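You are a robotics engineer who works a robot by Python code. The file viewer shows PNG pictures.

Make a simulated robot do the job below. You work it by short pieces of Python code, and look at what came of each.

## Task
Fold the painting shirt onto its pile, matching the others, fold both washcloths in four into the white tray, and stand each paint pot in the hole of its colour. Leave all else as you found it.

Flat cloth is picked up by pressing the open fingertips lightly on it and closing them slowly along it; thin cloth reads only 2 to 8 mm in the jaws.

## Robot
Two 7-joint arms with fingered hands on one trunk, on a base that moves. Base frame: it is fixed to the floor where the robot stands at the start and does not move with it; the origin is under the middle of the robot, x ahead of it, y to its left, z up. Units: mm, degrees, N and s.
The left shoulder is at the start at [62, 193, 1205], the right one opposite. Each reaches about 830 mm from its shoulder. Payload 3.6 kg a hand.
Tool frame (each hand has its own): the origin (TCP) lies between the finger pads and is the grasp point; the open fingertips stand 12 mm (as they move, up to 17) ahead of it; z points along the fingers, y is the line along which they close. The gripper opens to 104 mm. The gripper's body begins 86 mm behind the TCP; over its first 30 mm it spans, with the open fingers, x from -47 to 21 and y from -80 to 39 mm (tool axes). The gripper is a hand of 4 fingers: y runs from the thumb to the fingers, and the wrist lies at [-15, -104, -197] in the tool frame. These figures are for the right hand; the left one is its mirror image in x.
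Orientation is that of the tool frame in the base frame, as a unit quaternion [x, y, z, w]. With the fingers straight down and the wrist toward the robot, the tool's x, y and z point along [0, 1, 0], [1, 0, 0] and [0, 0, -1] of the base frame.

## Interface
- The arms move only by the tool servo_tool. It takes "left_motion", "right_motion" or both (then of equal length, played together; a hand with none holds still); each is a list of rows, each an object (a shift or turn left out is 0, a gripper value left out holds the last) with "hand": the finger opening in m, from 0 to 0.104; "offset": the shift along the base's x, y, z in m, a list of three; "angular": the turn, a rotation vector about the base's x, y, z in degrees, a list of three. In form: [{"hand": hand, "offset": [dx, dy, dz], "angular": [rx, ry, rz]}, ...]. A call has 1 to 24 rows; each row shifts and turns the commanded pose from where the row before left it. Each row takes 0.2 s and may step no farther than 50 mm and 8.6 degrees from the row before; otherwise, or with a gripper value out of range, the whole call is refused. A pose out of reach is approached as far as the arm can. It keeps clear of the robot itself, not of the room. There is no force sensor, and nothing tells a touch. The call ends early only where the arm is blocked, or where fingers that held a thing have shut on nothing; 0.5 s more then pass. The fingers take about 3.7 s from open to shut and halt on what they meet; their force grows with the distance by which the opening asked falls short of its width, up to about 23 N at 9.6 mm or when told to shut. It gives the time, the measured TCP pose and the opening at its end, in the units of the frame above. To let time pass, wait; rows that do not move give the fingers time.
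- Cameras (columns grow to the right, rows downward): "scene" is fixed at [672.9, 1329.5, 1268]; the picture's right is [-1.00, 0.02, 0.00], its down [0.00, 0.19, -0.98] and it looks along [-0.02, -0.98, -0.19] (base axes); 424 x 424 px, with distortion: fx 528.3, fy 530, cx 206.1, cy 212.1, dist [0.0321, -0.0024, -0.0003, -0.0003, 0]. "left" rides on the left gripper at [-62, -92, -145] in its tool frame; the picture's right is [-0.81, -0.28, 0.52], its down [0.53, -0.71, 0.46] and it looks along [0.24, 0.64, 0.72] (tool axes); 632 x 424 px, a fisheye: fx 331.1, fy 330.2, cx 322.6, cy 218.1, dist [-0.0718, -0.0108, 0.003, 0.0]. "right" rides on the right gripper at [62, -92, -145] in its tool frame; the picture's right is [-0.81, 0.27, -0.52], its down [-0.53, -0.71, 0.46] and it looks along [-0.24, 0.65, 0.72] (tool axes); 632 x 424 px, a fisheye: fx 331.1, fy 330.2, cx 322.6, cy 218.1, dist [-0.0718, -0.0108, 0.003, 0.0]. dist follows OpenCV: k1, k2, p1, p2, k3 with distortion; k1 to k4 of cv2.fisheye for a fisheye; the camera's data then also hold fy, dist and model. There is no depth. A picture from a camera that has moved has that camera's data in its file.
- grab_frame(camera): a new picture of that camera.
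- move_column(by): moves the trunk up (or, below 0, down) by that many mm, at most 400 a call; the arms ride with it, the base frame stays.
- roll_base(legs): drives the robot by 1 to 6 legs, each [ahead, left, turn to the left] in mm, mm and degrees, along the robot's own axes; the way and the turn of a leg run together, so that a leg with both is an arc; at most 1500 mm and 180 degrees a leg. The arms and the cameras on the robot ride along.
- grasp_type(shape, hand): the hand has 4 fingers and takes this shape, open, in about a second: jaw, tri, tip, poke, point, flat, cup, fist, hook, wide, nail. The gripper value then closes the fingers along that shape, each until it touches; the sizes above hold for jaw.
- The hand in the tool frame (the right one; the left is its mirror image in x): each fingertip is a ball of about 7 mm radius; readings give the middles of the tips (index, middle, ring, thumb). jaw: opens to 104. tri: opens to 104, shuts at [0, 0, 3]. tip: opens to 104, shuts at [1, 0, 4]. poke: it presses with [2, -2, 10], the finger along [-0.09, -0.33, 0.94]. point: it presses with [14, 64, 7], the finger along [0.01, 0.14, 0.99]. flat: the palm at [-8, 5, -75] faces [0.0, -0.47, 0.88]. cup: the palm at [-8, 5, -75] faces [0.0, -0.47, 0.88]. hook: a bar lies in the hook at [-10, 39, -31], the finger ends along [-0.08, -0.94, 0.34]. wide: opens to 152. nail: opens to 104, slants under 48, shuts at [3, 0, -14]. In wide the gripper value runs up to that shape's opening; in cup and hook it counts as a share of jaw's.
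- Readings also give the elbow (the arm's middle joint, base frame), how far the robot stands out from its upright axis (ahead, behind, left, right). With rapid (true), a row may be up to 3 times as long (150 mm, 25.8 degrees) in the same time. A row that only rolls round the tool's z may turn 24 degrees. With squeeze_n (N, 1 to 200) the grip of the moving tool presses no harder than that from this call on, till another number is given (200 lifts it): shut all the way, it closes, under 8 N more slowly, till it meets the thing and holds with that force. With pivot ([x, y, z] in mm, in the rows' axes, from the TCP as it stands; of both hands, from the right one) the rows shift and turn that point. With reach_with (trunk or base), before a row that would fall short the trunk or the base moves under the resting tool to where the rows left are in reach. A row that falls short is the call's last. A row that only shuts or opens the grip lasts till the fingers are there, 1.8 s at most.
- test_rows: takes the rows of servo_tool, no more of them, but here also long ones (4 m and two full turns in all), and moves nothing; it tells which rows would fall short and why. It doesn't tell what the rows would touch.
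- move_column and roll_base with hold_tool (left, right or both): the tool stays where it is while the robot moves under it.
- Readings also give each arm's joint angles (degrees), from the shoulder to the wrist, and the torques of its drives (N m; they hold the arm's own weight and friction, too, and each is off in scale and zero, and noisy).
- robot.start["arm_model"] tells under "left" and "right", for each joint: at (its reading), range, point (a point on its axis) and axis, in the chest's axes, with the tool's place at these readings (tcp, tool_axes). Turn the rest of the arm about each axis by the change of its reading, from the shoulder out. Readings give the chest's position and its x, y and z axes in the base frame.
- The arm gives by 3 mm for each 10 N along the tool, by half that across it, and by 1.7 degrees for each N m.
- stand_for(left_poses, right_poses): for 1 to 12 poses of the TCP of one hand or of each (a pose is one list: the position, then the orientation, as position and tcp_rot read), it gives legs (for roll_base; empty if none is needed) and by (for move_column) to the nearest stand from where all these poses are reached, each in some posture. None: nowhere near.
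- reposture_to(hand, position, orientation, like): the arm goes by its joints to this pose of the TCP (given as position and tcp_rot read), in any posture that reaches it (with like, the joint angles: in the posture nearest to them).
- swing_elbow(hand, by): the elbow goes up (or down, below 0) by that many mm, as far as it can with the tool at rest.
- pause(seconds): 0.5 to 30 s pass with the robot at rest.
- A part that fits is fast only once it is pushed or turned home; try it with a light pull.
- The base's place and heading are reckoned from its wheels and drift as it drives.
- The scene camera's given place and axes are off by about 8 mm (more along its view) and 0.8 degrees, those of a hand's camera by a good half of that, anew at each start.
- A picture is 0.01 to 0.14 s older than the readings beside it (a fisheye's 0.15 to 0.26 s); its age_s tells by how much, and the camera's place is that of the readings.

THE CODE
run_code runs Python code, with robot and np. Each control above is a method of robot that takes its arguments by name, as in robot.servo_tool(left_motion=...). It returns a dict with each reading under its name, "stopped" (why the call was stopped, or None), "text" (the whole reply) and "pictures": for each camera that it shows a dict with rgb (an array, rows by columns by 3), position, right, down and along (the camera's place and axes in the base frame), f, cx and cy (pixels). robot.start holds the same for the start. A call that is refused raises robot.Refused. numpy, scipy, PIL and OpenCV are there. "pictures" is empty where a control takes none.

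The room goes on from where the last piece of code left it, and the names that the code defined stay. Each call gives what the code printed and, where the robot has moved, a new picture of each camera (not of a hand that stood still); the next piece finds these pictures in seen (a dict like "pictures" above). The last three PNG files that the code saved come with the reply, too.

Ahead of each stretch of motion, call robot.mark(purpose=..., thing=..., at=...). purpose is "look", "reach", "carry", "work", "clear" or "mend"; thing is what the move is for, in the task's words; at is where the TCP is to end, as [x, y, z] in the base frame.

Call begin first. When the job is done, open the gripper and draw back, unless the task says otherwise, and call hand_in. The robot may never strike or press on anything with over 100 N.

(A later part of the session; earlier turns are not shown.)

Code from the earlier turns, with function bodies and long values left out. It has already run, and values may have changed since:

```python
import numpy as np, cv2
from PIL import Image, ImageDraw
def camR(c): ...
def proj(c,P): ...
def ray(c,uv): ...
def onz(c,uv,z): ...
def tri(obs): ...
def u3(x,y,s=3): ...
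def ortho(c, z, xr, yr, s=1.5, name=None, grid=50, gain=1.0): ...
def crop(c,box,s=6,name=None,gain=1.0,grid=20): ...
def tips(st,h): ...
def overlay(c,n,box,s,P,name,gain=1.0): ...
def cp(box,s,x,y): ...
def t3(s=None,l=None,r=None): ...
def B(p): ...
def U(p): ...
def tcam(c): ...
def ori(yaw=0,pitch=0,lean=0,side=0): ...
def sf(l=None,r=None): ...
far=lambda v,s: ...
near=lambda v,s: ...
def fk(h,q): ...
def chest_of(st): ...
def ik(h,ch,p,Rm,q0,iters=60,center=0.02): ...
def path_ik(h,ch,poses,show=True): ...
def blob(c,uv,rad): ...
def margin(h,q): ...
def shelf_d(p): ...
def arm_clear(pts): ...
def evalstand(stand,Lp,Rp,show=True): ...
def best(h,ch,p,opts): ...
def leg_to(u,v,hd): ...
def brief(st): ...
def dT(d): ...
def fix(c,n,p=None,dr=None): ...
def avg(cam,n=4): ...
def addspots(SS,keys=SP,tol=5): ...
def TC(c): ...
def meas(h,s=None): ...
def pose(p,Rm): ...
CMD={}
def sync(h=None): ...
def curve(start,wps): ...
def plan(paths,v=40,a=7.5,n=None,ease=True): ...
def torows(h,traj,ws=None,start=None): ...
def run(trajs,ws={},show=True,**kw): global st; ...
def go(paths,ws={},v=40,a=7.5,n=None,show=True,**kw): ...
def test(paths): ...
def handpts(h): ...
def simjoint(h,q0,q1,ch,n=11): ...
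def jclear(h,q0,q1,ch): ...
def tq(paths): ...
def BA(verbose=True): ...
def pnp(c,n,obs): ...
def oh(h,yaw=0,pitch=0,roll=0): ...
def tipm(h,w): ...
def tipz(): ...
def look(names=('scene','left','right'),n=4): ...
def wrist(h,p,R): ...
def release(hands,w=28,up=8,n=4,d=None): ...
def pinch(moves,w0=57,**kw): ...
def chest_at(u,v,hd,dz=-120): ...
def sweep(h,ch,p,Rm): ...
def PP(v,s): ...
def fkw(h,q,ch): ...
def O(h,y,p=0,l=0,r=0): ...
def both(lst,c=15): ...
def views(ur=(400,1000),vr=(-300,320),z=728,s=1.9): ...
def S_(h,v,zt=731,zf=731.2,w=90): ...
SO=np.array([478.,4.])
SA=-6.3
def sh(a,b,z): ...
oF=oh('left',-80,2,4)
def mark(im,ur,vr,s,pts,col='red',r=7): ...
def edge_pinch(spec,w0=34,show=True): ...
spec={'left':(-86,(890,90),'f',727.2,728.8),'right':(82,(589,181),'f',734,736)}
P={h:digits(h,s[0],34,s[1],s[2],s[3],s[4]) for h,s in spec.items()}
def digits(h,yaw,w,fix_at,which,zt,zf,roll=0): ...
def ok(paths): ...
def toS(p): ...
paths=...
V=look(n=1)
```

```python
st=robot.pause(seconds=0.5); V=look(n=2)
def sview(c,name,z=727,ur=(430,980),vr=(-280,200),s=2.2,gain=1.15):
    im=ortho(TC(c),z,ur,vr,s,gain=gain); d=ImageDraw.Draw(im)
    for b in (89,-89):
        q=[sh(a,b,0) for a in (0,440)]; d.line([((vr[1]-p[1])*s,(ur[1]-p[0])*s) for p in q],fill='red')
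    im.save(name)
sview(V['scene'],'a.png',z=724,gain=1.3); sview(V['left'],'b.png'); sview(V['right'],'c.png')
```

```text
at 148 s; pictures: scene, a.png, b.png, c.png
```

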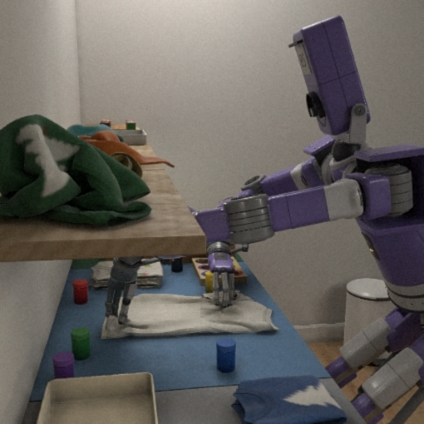

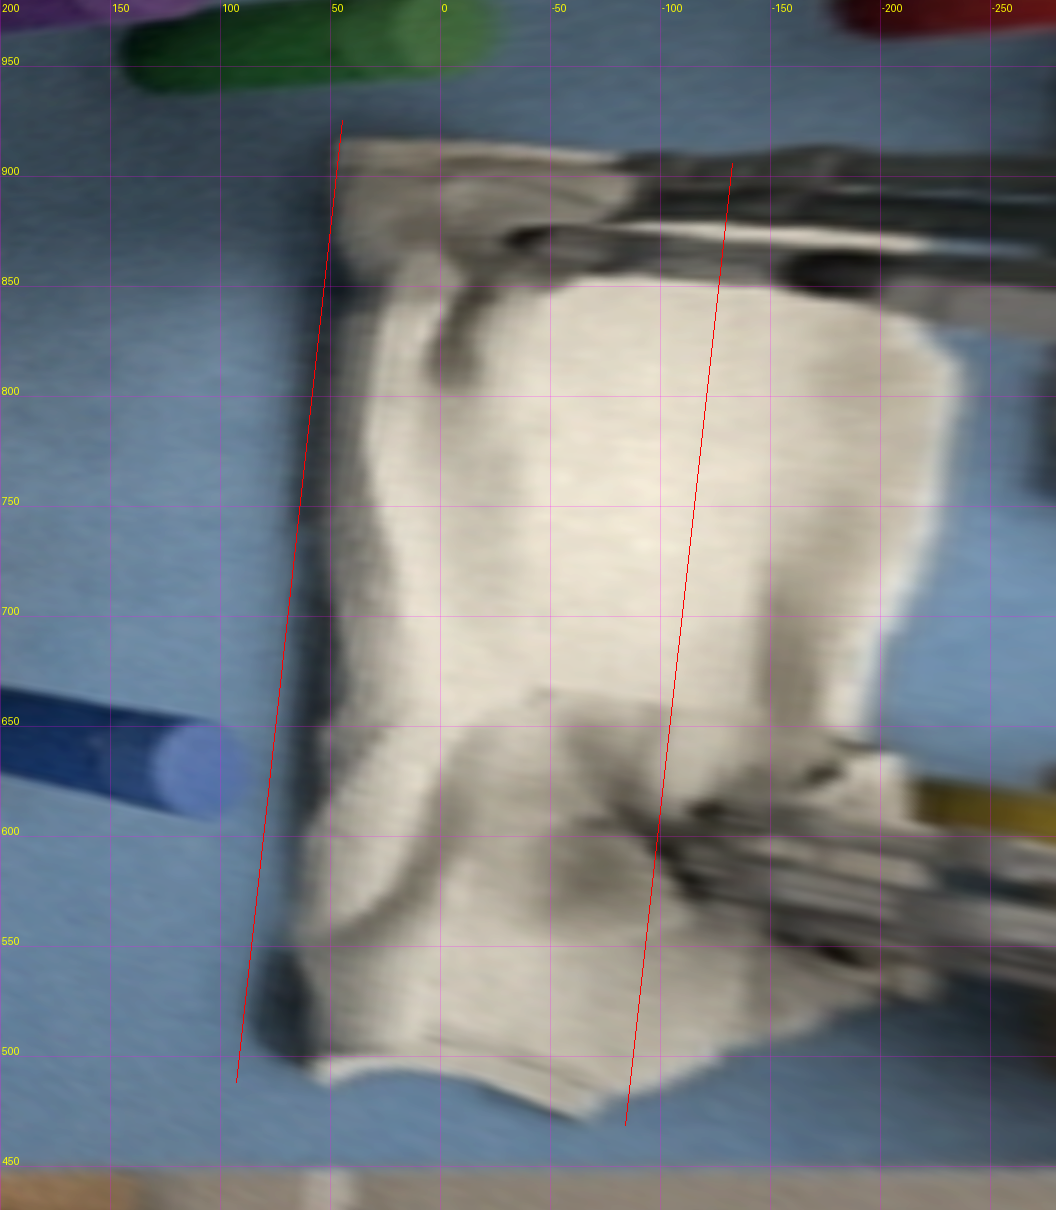

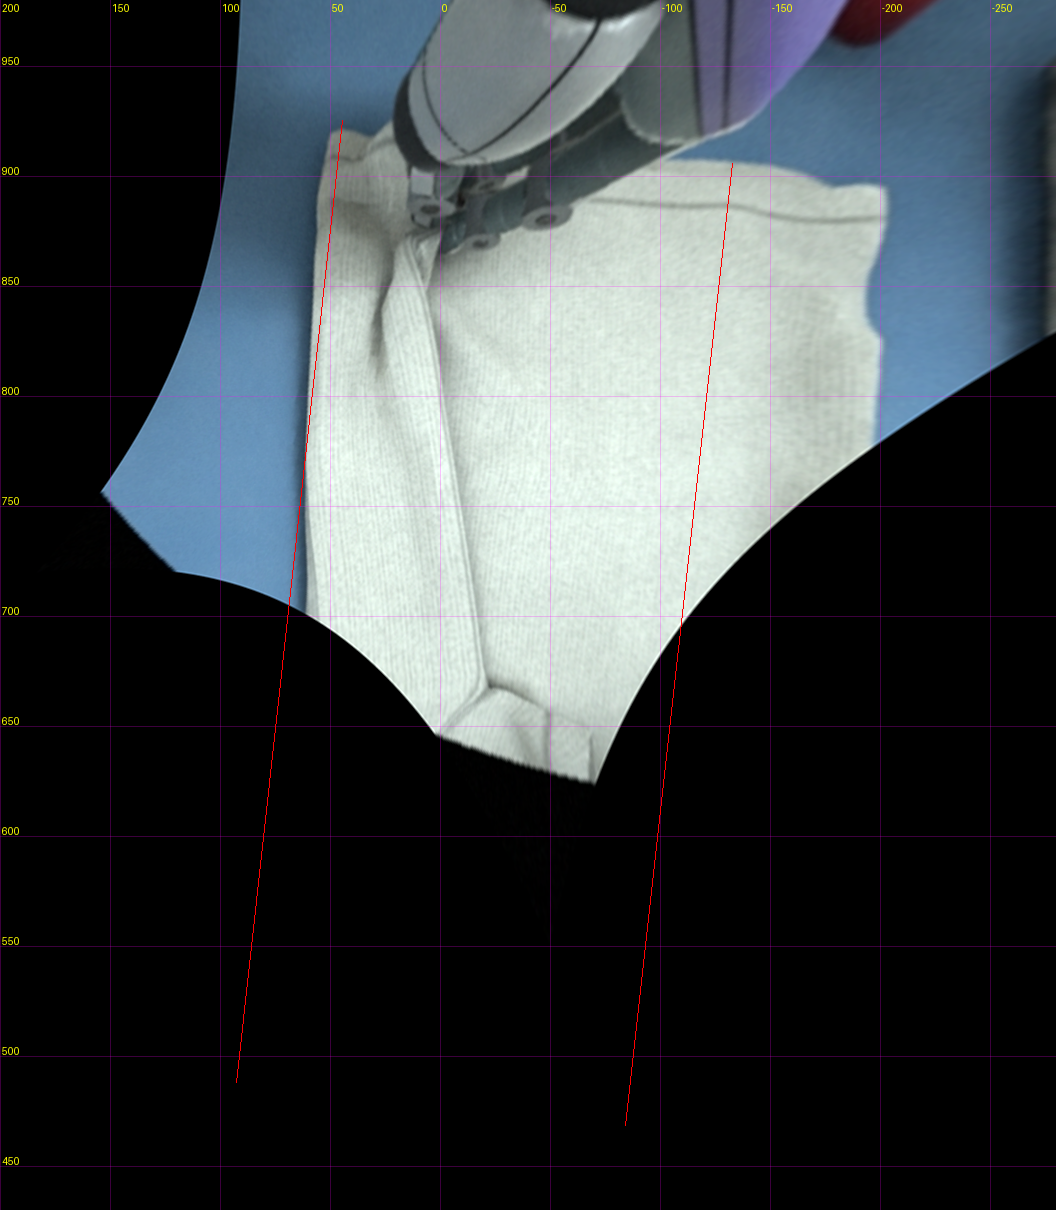

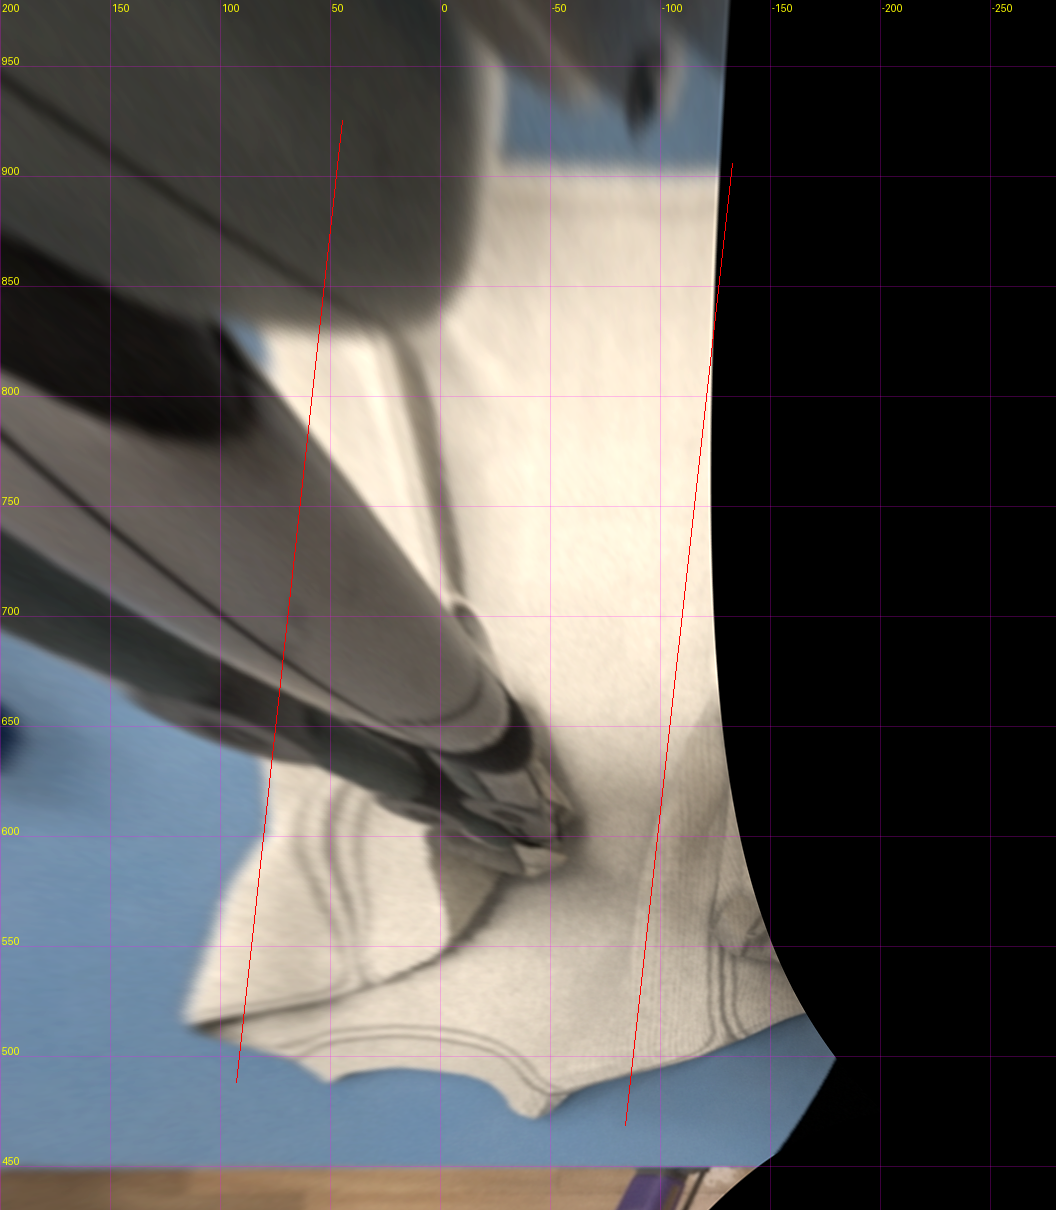

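```python
robot.mark(purpose="clear",thing="painting shirt",at=pose(sh(385,48,790),oF)[:3])
release(['left','right'],26,10,5)
oF=oh('right',64,2,7); oN=oh('left',-92,2,0)
p={'left':[(sh(380,52,800),oh('left',-80,-10,10)),((700,60,850),oh('left',-86,0,3)),((612,-95,820),oN)],
   'right':[(sh(126,-56,805),oh('right',82,18,0)),((720,-190,850),oh('right',70,6,4)),((848,-182,800),oF)]}
ok(p); robot.mark(purpose="reach",thing="painting shirt",at=pose(*p['right'][-1])[:3])
go(p,{'left':36,'right':36},v=36,show=False)
st=robot.pause(seconds=0.5); V=look(n=2); brief(st)
crop(V['scene'],(60,220,340,400),5,'a.png',gain=1.4)
sview(V['left'],'b.png',z=734,ur=(450,720),vr=(-240,60),s=4); sview(V['right'],'c.png',z=726,ur=(700,960),vr=(-260,80),s=3.6)
```

```text
t 154.0 stopped None base [193.   1.] -5.9 chest [ 262.   -6. 1095.]
left tcp [611.6 -95.9 819.8] w 36.9 q [ 121.   32. -100.  113.   88.  -42.   -7.] elb [ 589.  296. 1065.] tq [13.94, 0.86, 7.31, 0.68]
     tips [[-6.0, 25.1, 3.6], [10.6, 25.2, 3.9], [29.0, 25.2, 1.1], [0.2, -26.2, 3.6]]
right tcp [ 848.7 -183.1  800.8] w 36.5 q [114.  32. -91.  61. 112. -49. -54.] elb [ 520. -367. 1040.] tq [16.45, 0.67, 7.3, 0.05]
     tips [[5.6, 24.4, 3.9], [-11.2, 25.0, 4.2], [-27.6, 26.9, 1.0], [0.1, -25.5, 3.0]]
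at 154 s; pictures: scene, right, left, a.png, b.png, c.png
```

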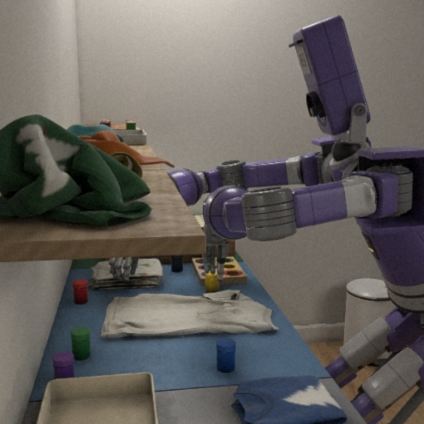

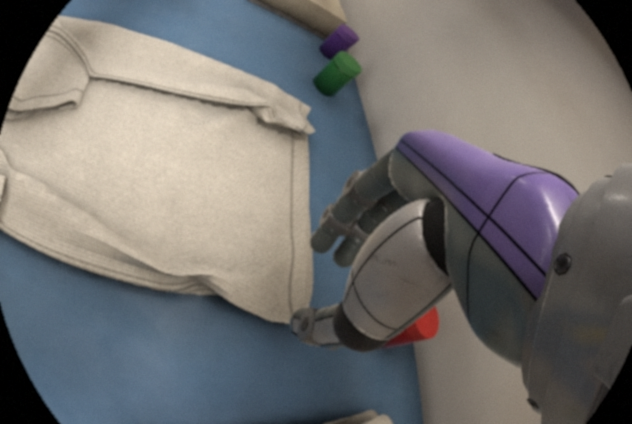

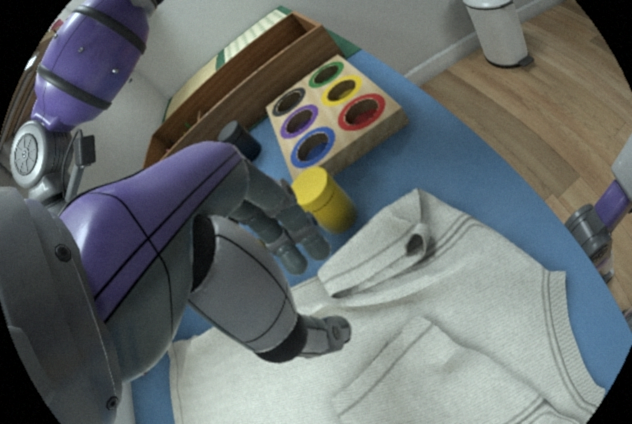

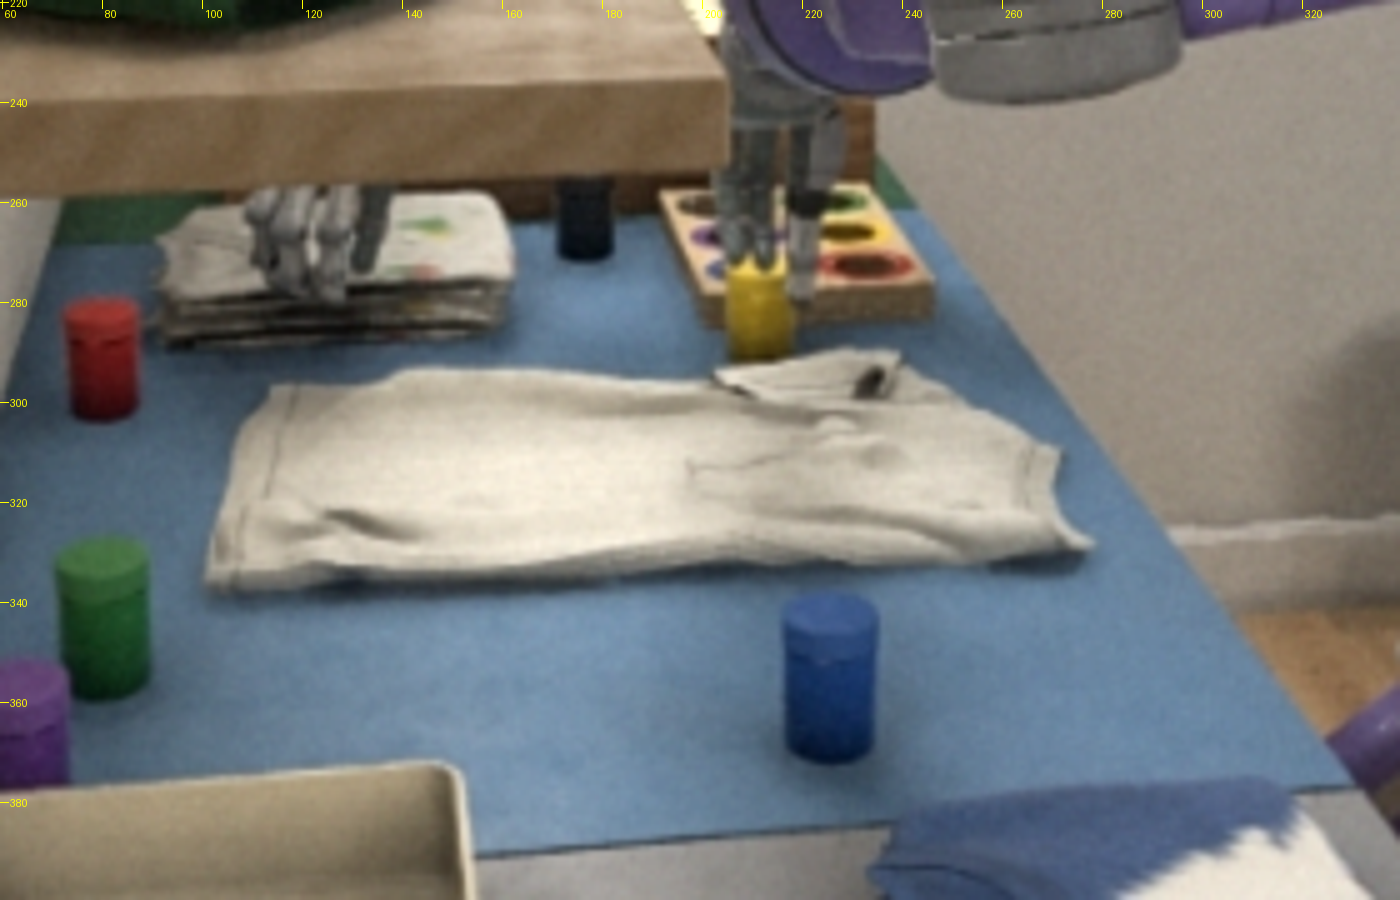

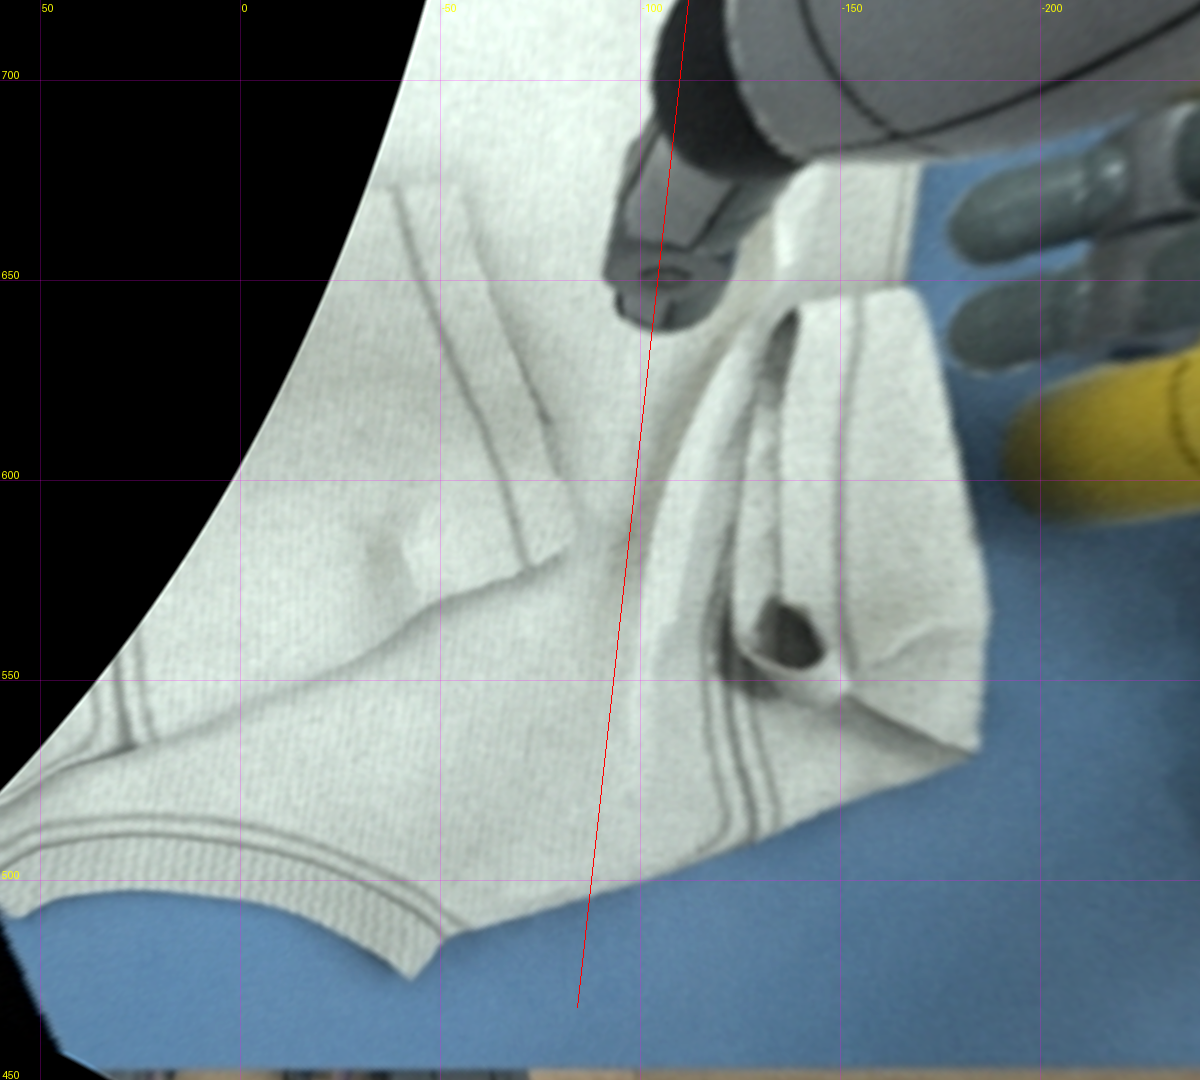

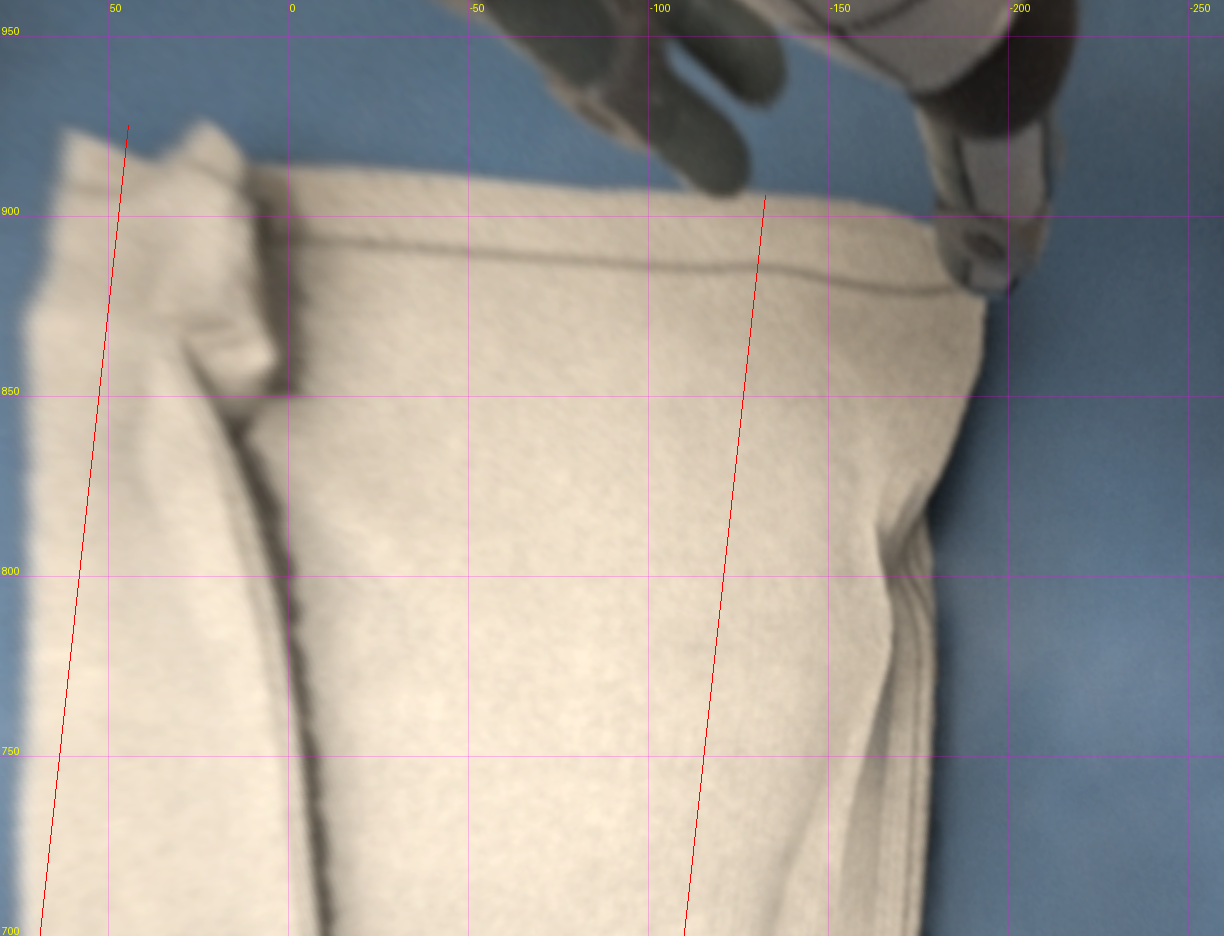

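```python
spec={'right':(70,(866,-164),'f',727.2,728.6),'left':(-92,(578,-162),'f',736,733.5)}
P={'right':digits('right',70,36,(866,-164),'f',727.2,728.6,6),'left':digits('left',-92,32,(578,-162),'f',736,733.5,0)}
print(P['left'][0],P['right'][0])
p={h:[(P[h][0]+np.array([0,0,30]),P[h][1]),P[h]] for h in P}; ok(p)
robot.mark(purpose="reach",thing="painting shirt",at=pose(*P['right'])[:3])
go(p,{'left':32,'right':36},v=18,show=False,squeeze_n=11); tipz()
V=look(n=1); crop(V['left'],(230,160,500,400),5,'b.png',gain=1.1)
```

```text
[ 578.8 -138.7  738.3] [ 856.8 -188.   731.5]
left [734.  733.2 737.7 735.4] [13.48, -0.37, 6.84, 1.14, 0.02, 0.71, -0.08]
right [730.6 732.1 737.2 729.3] [15.11, 0.26, 4.95, 0.13, 0.43, 0.29, -0.26]
at 156 s; pictures: scene, right, left, b.png
```

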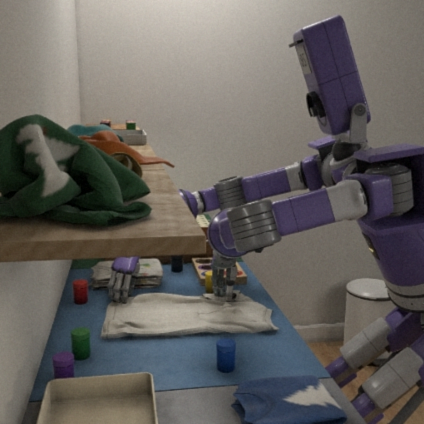

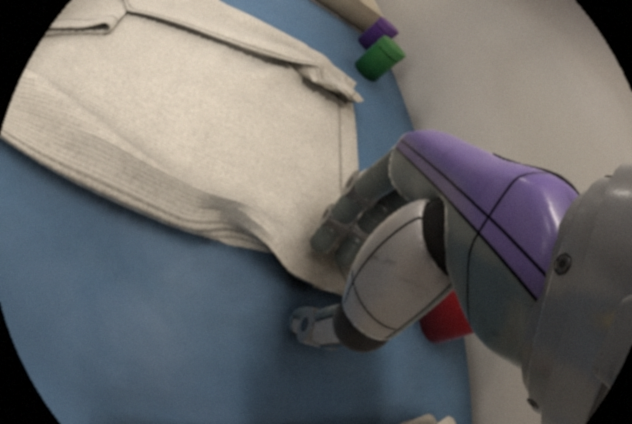

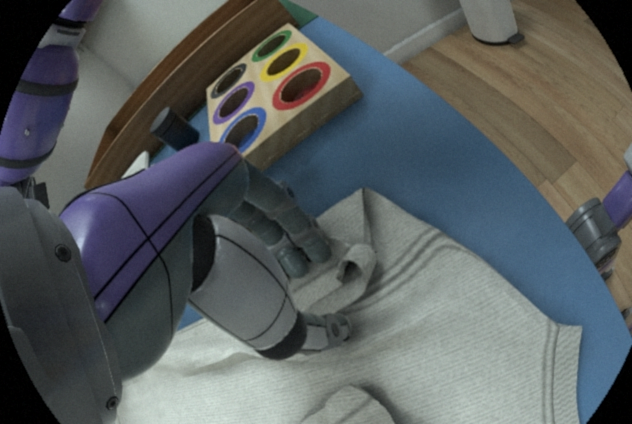

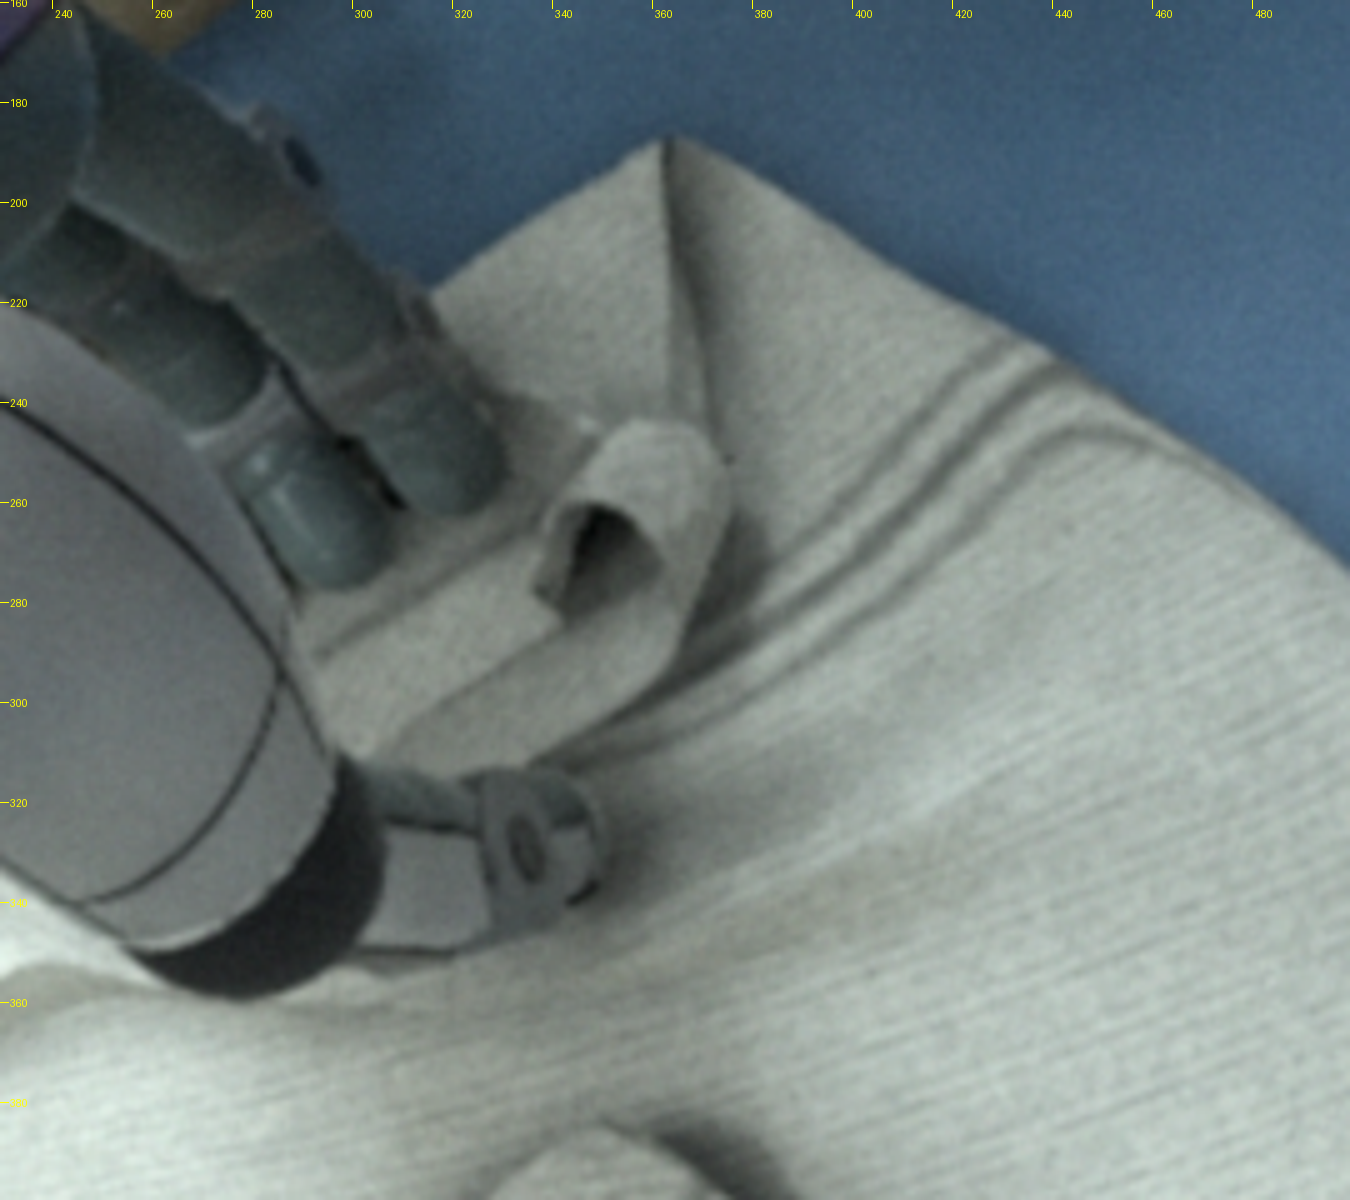

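```python
robot.mark(purpose="work",thing="painting shirt",at=pose(*P['right'])[:3])
edge_pinch(spec,w0=34); tipz(); print(toS(CMD['left'][0]),toS(CMD['right'][0]))
```

```text
right err [ 0.5 -0.6  1.4] 0.4 deg
left err [-0.5 -0.6  0.1] 0.0 deg
t 157.8 stopped None base [193.   1.] -5.9 chest [ 261.   -6. 1095.]
left tcp [ 578.  -154.1  738.9] w 0.0 q [ 114.   18. -106.  106.   71.  -39.    8.] elb [ 603.  219. 1025.] tq [13.84, 0.35, 7.09, 1.47]
     tips [[-6.3, 6.2, 3.9], [10.4, 5.6, 3.8], [28.3, -0.3, 0.1], [-0.3, -7.4, 2.9]]
right tcp [ 862.3 -176.1  732.2] w 13.7 q [106.  20. -83.  38. 117. -55. -77.] elb [ 537. -310.  994.] tq [16.77, 0.71, 4.98, 0.63]
     tips [[4.0, 9.2, 1.9], [-10.8, 11.9, 1.6], [-27.9, 11.1, 1.0], [1.4, -5.0, 0.0]]
NOTE ["left joints allow a turn about the tool's z of: [110.0, -140.0]", "right joints allow a turn about the tool's z of: [20.0, 0.0]"]
left [734.8 734.9 738.8 736.3] [13.84, 0.35, 7.09, 1.47, 0.1, 0.64, -0.04]
right [730.4 732.4 734.8 731.8] [16.77, 0.71, 4.98, 0.63, 0.73, 0.26, -0.14]
[ 116.9 -144.7  738.8] [ 400.9 -135.6  730.8]
at 158 s; pictures: scene, right, left
```

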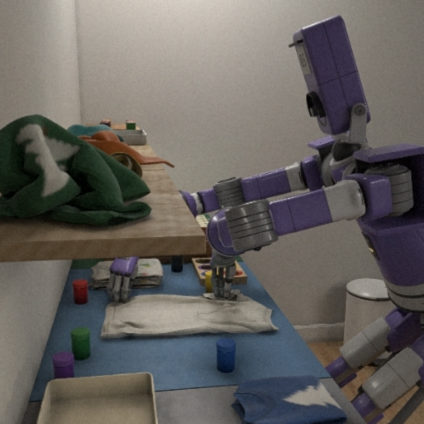

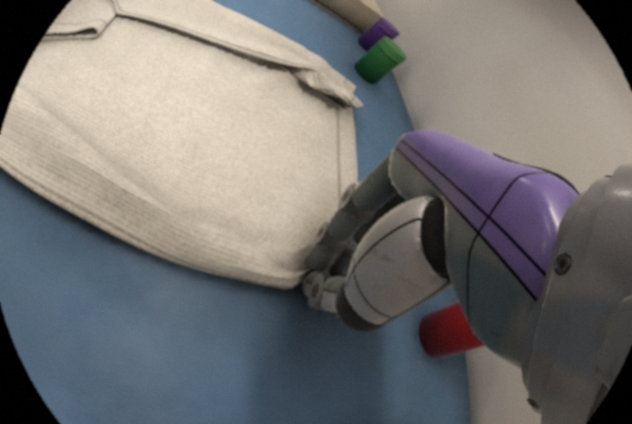

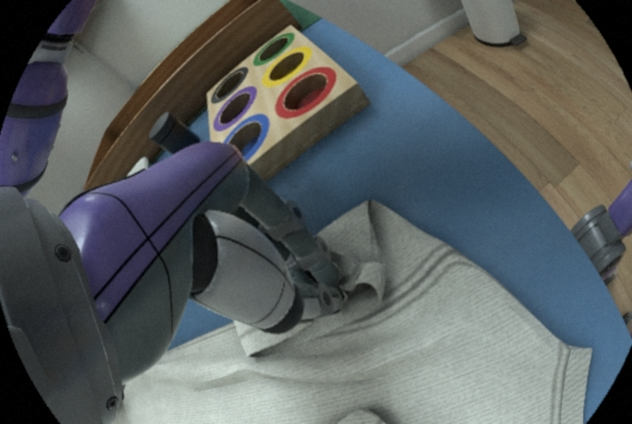

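```python
import inspect
V=look(n=2)
brief(st)
crop(V['scene'],(60,220,340,400),5,'a.png',gain=1.4)
from PIL import Image
Image.fromarray(np.clip(V['left']['rgb'],0,255).astype(np.uint8)).resize((1264,848)).save('b.png')
Image.fromarray(np.clip(V['right']['rgb'],0,255).astype(np.uint8)).resize((1264,848)).save('c.png')
for h in CMD: print(h,toS(CMD[h][0]),np.round(CMD[h][1],3))
```

```text
t 157.8 stopped None base [193.   1.] -5.9 chest [ 261.   -6. 1095.]
left tcp [ 578.  -154.1  738.9] w 0.0 q [ 114.   18. -106.  106.   71.  -39.    8.] elb [ 603.  219. 1025.] tq [13.84, 0.35, 7.09, 1.47]
     tips [[-6.3, 6.2, 3.9], [10.4, 5.6, 3.8], [28.3, -0.3, 0.1], [-0.3, -7.4, 2.9]]
right tcp [ 862.3 -176.1  732.2] w 13.7 q [106.  20. -83.  38. 117. -55. -77.] elb [ 537. -310.  994.] tq [16.77, 0.71, 4.98, 0.63]
     tips [[4.0, 9.2, 1.9], [-10.8, 11.9, 1.6], [-27.9, 11.1, 1.0], [1.4, -5.0, 0.0]]
NOTE ["left joints allow a turn about the tool's z of: [110.0, -140.0]", "right joints allow a turn about the tool's z of: [20.0, 0.0]"]
left [ 116.9 -144.7  738.8] [[ 1. -0.  0.]
 [-0. -1.  0.]
 [ 0. -0. -1.]]
right [ 400.9 -135.6  730.8] [[-0.9  0.3  0.1]
 [ 0.3  0.9  0. ]
 [-0.1  0.1 -1. ]]
at 158 s; pictures: a.png, b.png, c.png
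```

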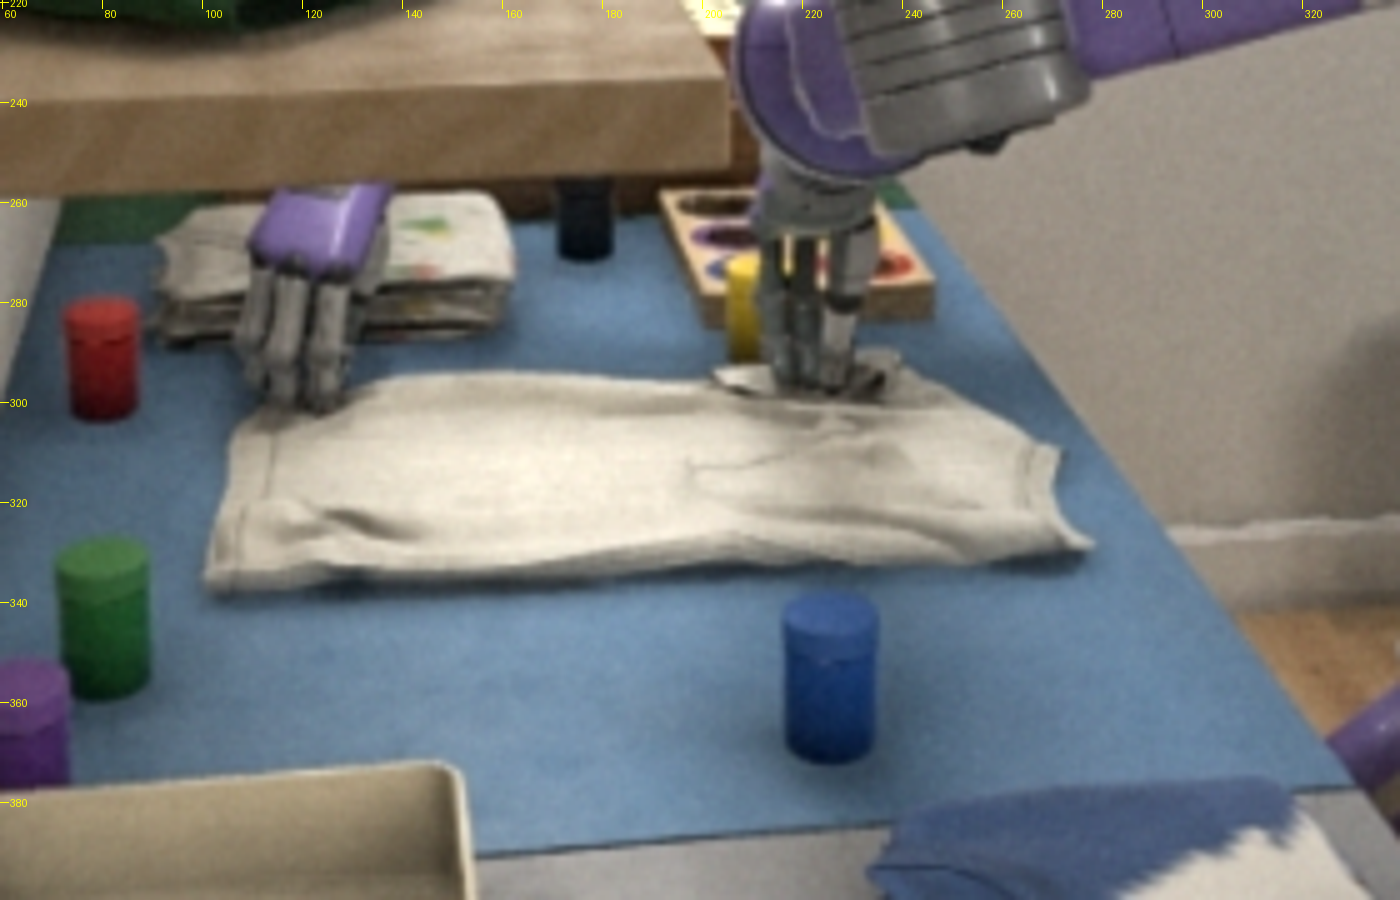

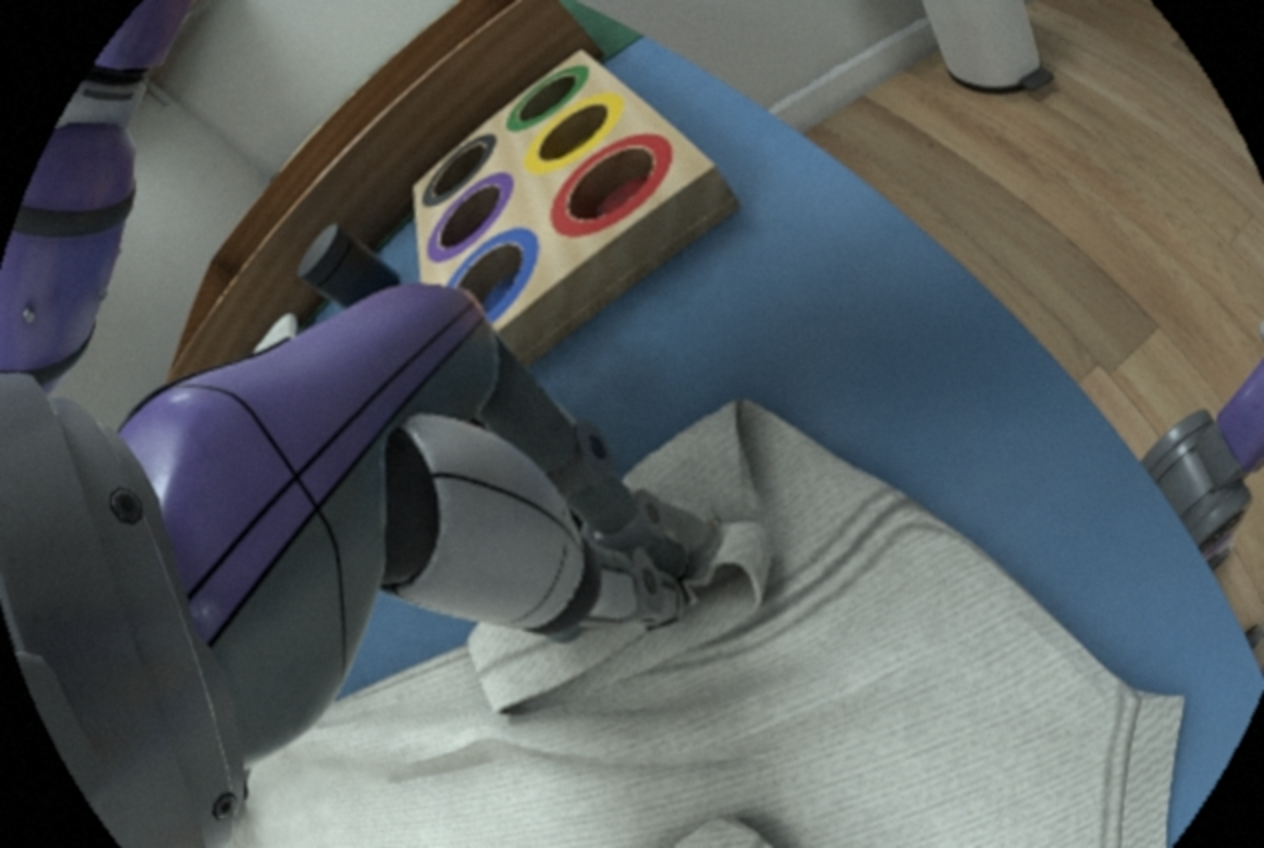

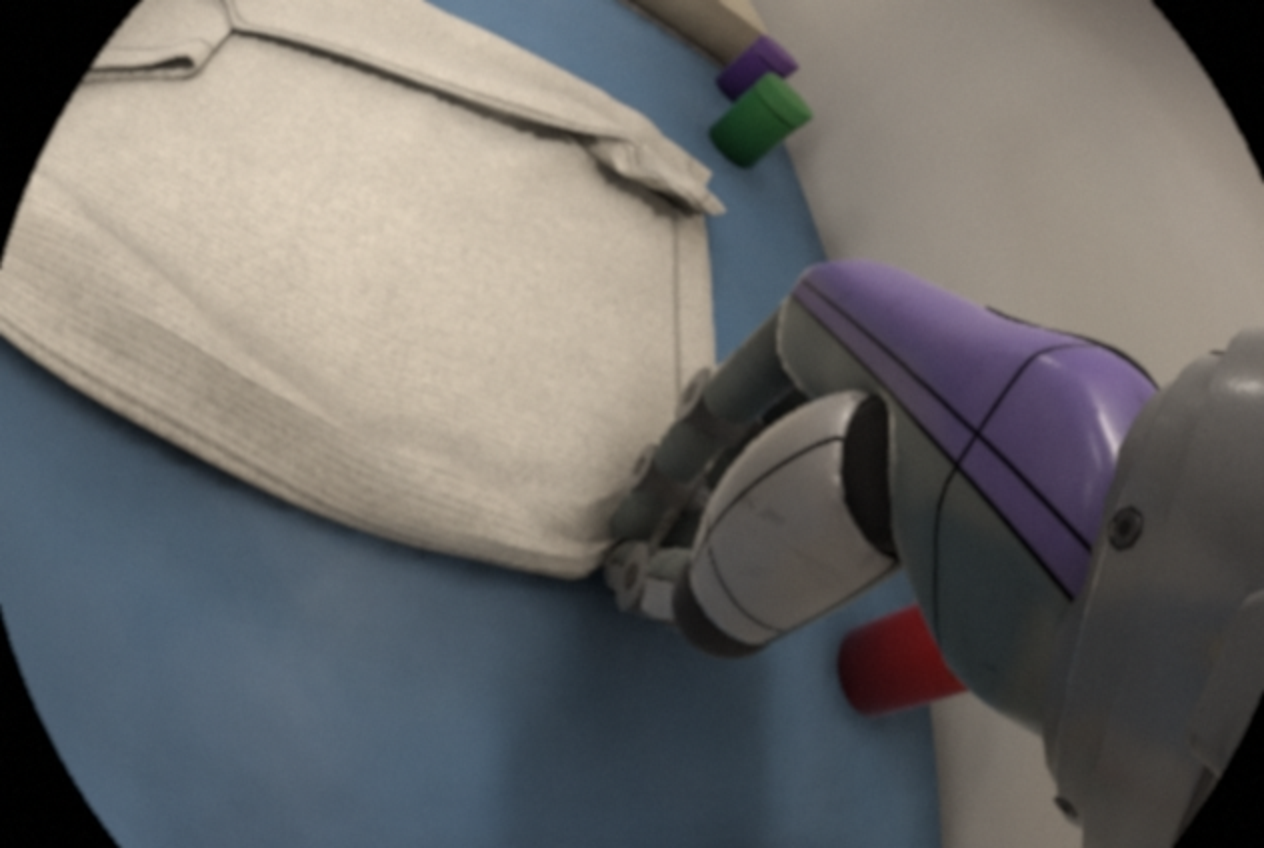

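```python
robot.mark(purpose='work',thing='painting shirt',at=B(sh(118,-140,785)).tolist())
RR=CMD['right'][1]; RL=CMD['left'][1]
paths={'left':[(sh(118,-141,785),oh('left',-92,0,0))],'right':[(sh(400,-130,748),oh('right',70,0,7))]}
ok(paths)
st=go(paths,v=22)
st=robot.pause(seconds=0.5)
V=look(n=2)
crop(V['scene'],(60,220,340,400),5,'a.png',gain=1.4)
Image.fromarray(np.clip(V['left']['rgb'],0,255).astype(np.uint8)).resize((1264,848)).save('b.png')
Image.fromarray(np.clip(V['right']['rgb'],0,255).astype(np.uint8)).resize((1264,848)).save('c.png')
```

```text
left err [-0.6 -0.2 -0.3] 0.3 deg
right err [ 0.6 -0.5  0.9] 0.3 deg
t 159.6 stopped None base [193.   1.] -5.9 chest [ 261.   -6. 1096.]
left tcp [ 579.4 -150.1  784.7] w 0.0 q [ 118.   20. -103.  110.   75.  -41.    8.] elb [ 605.  235. 1048.] tq [14.13, 0.29, 7.27, 0.94]
     tips [[-6.0, 4.6, 3.5], [11.4, 3.5, 3.7], [27.9, 3.8, -0.1], [-0.2, -5.2, 2.9]]
right tcp [ 862.1 -170.3  748.9] w 4.6 q [109.  21. -89.  43. 116. -54. -70.] elb [ 541. -315. 1012.] tq [17.1, -0.3, 6.12, -0.19]
     tips [[6.7, 7.6, 3.7], [-11.4, 5.9, 2.1], [-27.5, 2.1, 0.0], [1.0, -4.8, 2.2]]
NOTE ["left joints allow a turn about the tool's z of: [110.0, -140.0]", "right joints allow a turn about the tool's z of: [20.0, -10.0]"]
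at 162 s; pictures: scene, right, left, a.png, b.png, c.png
```

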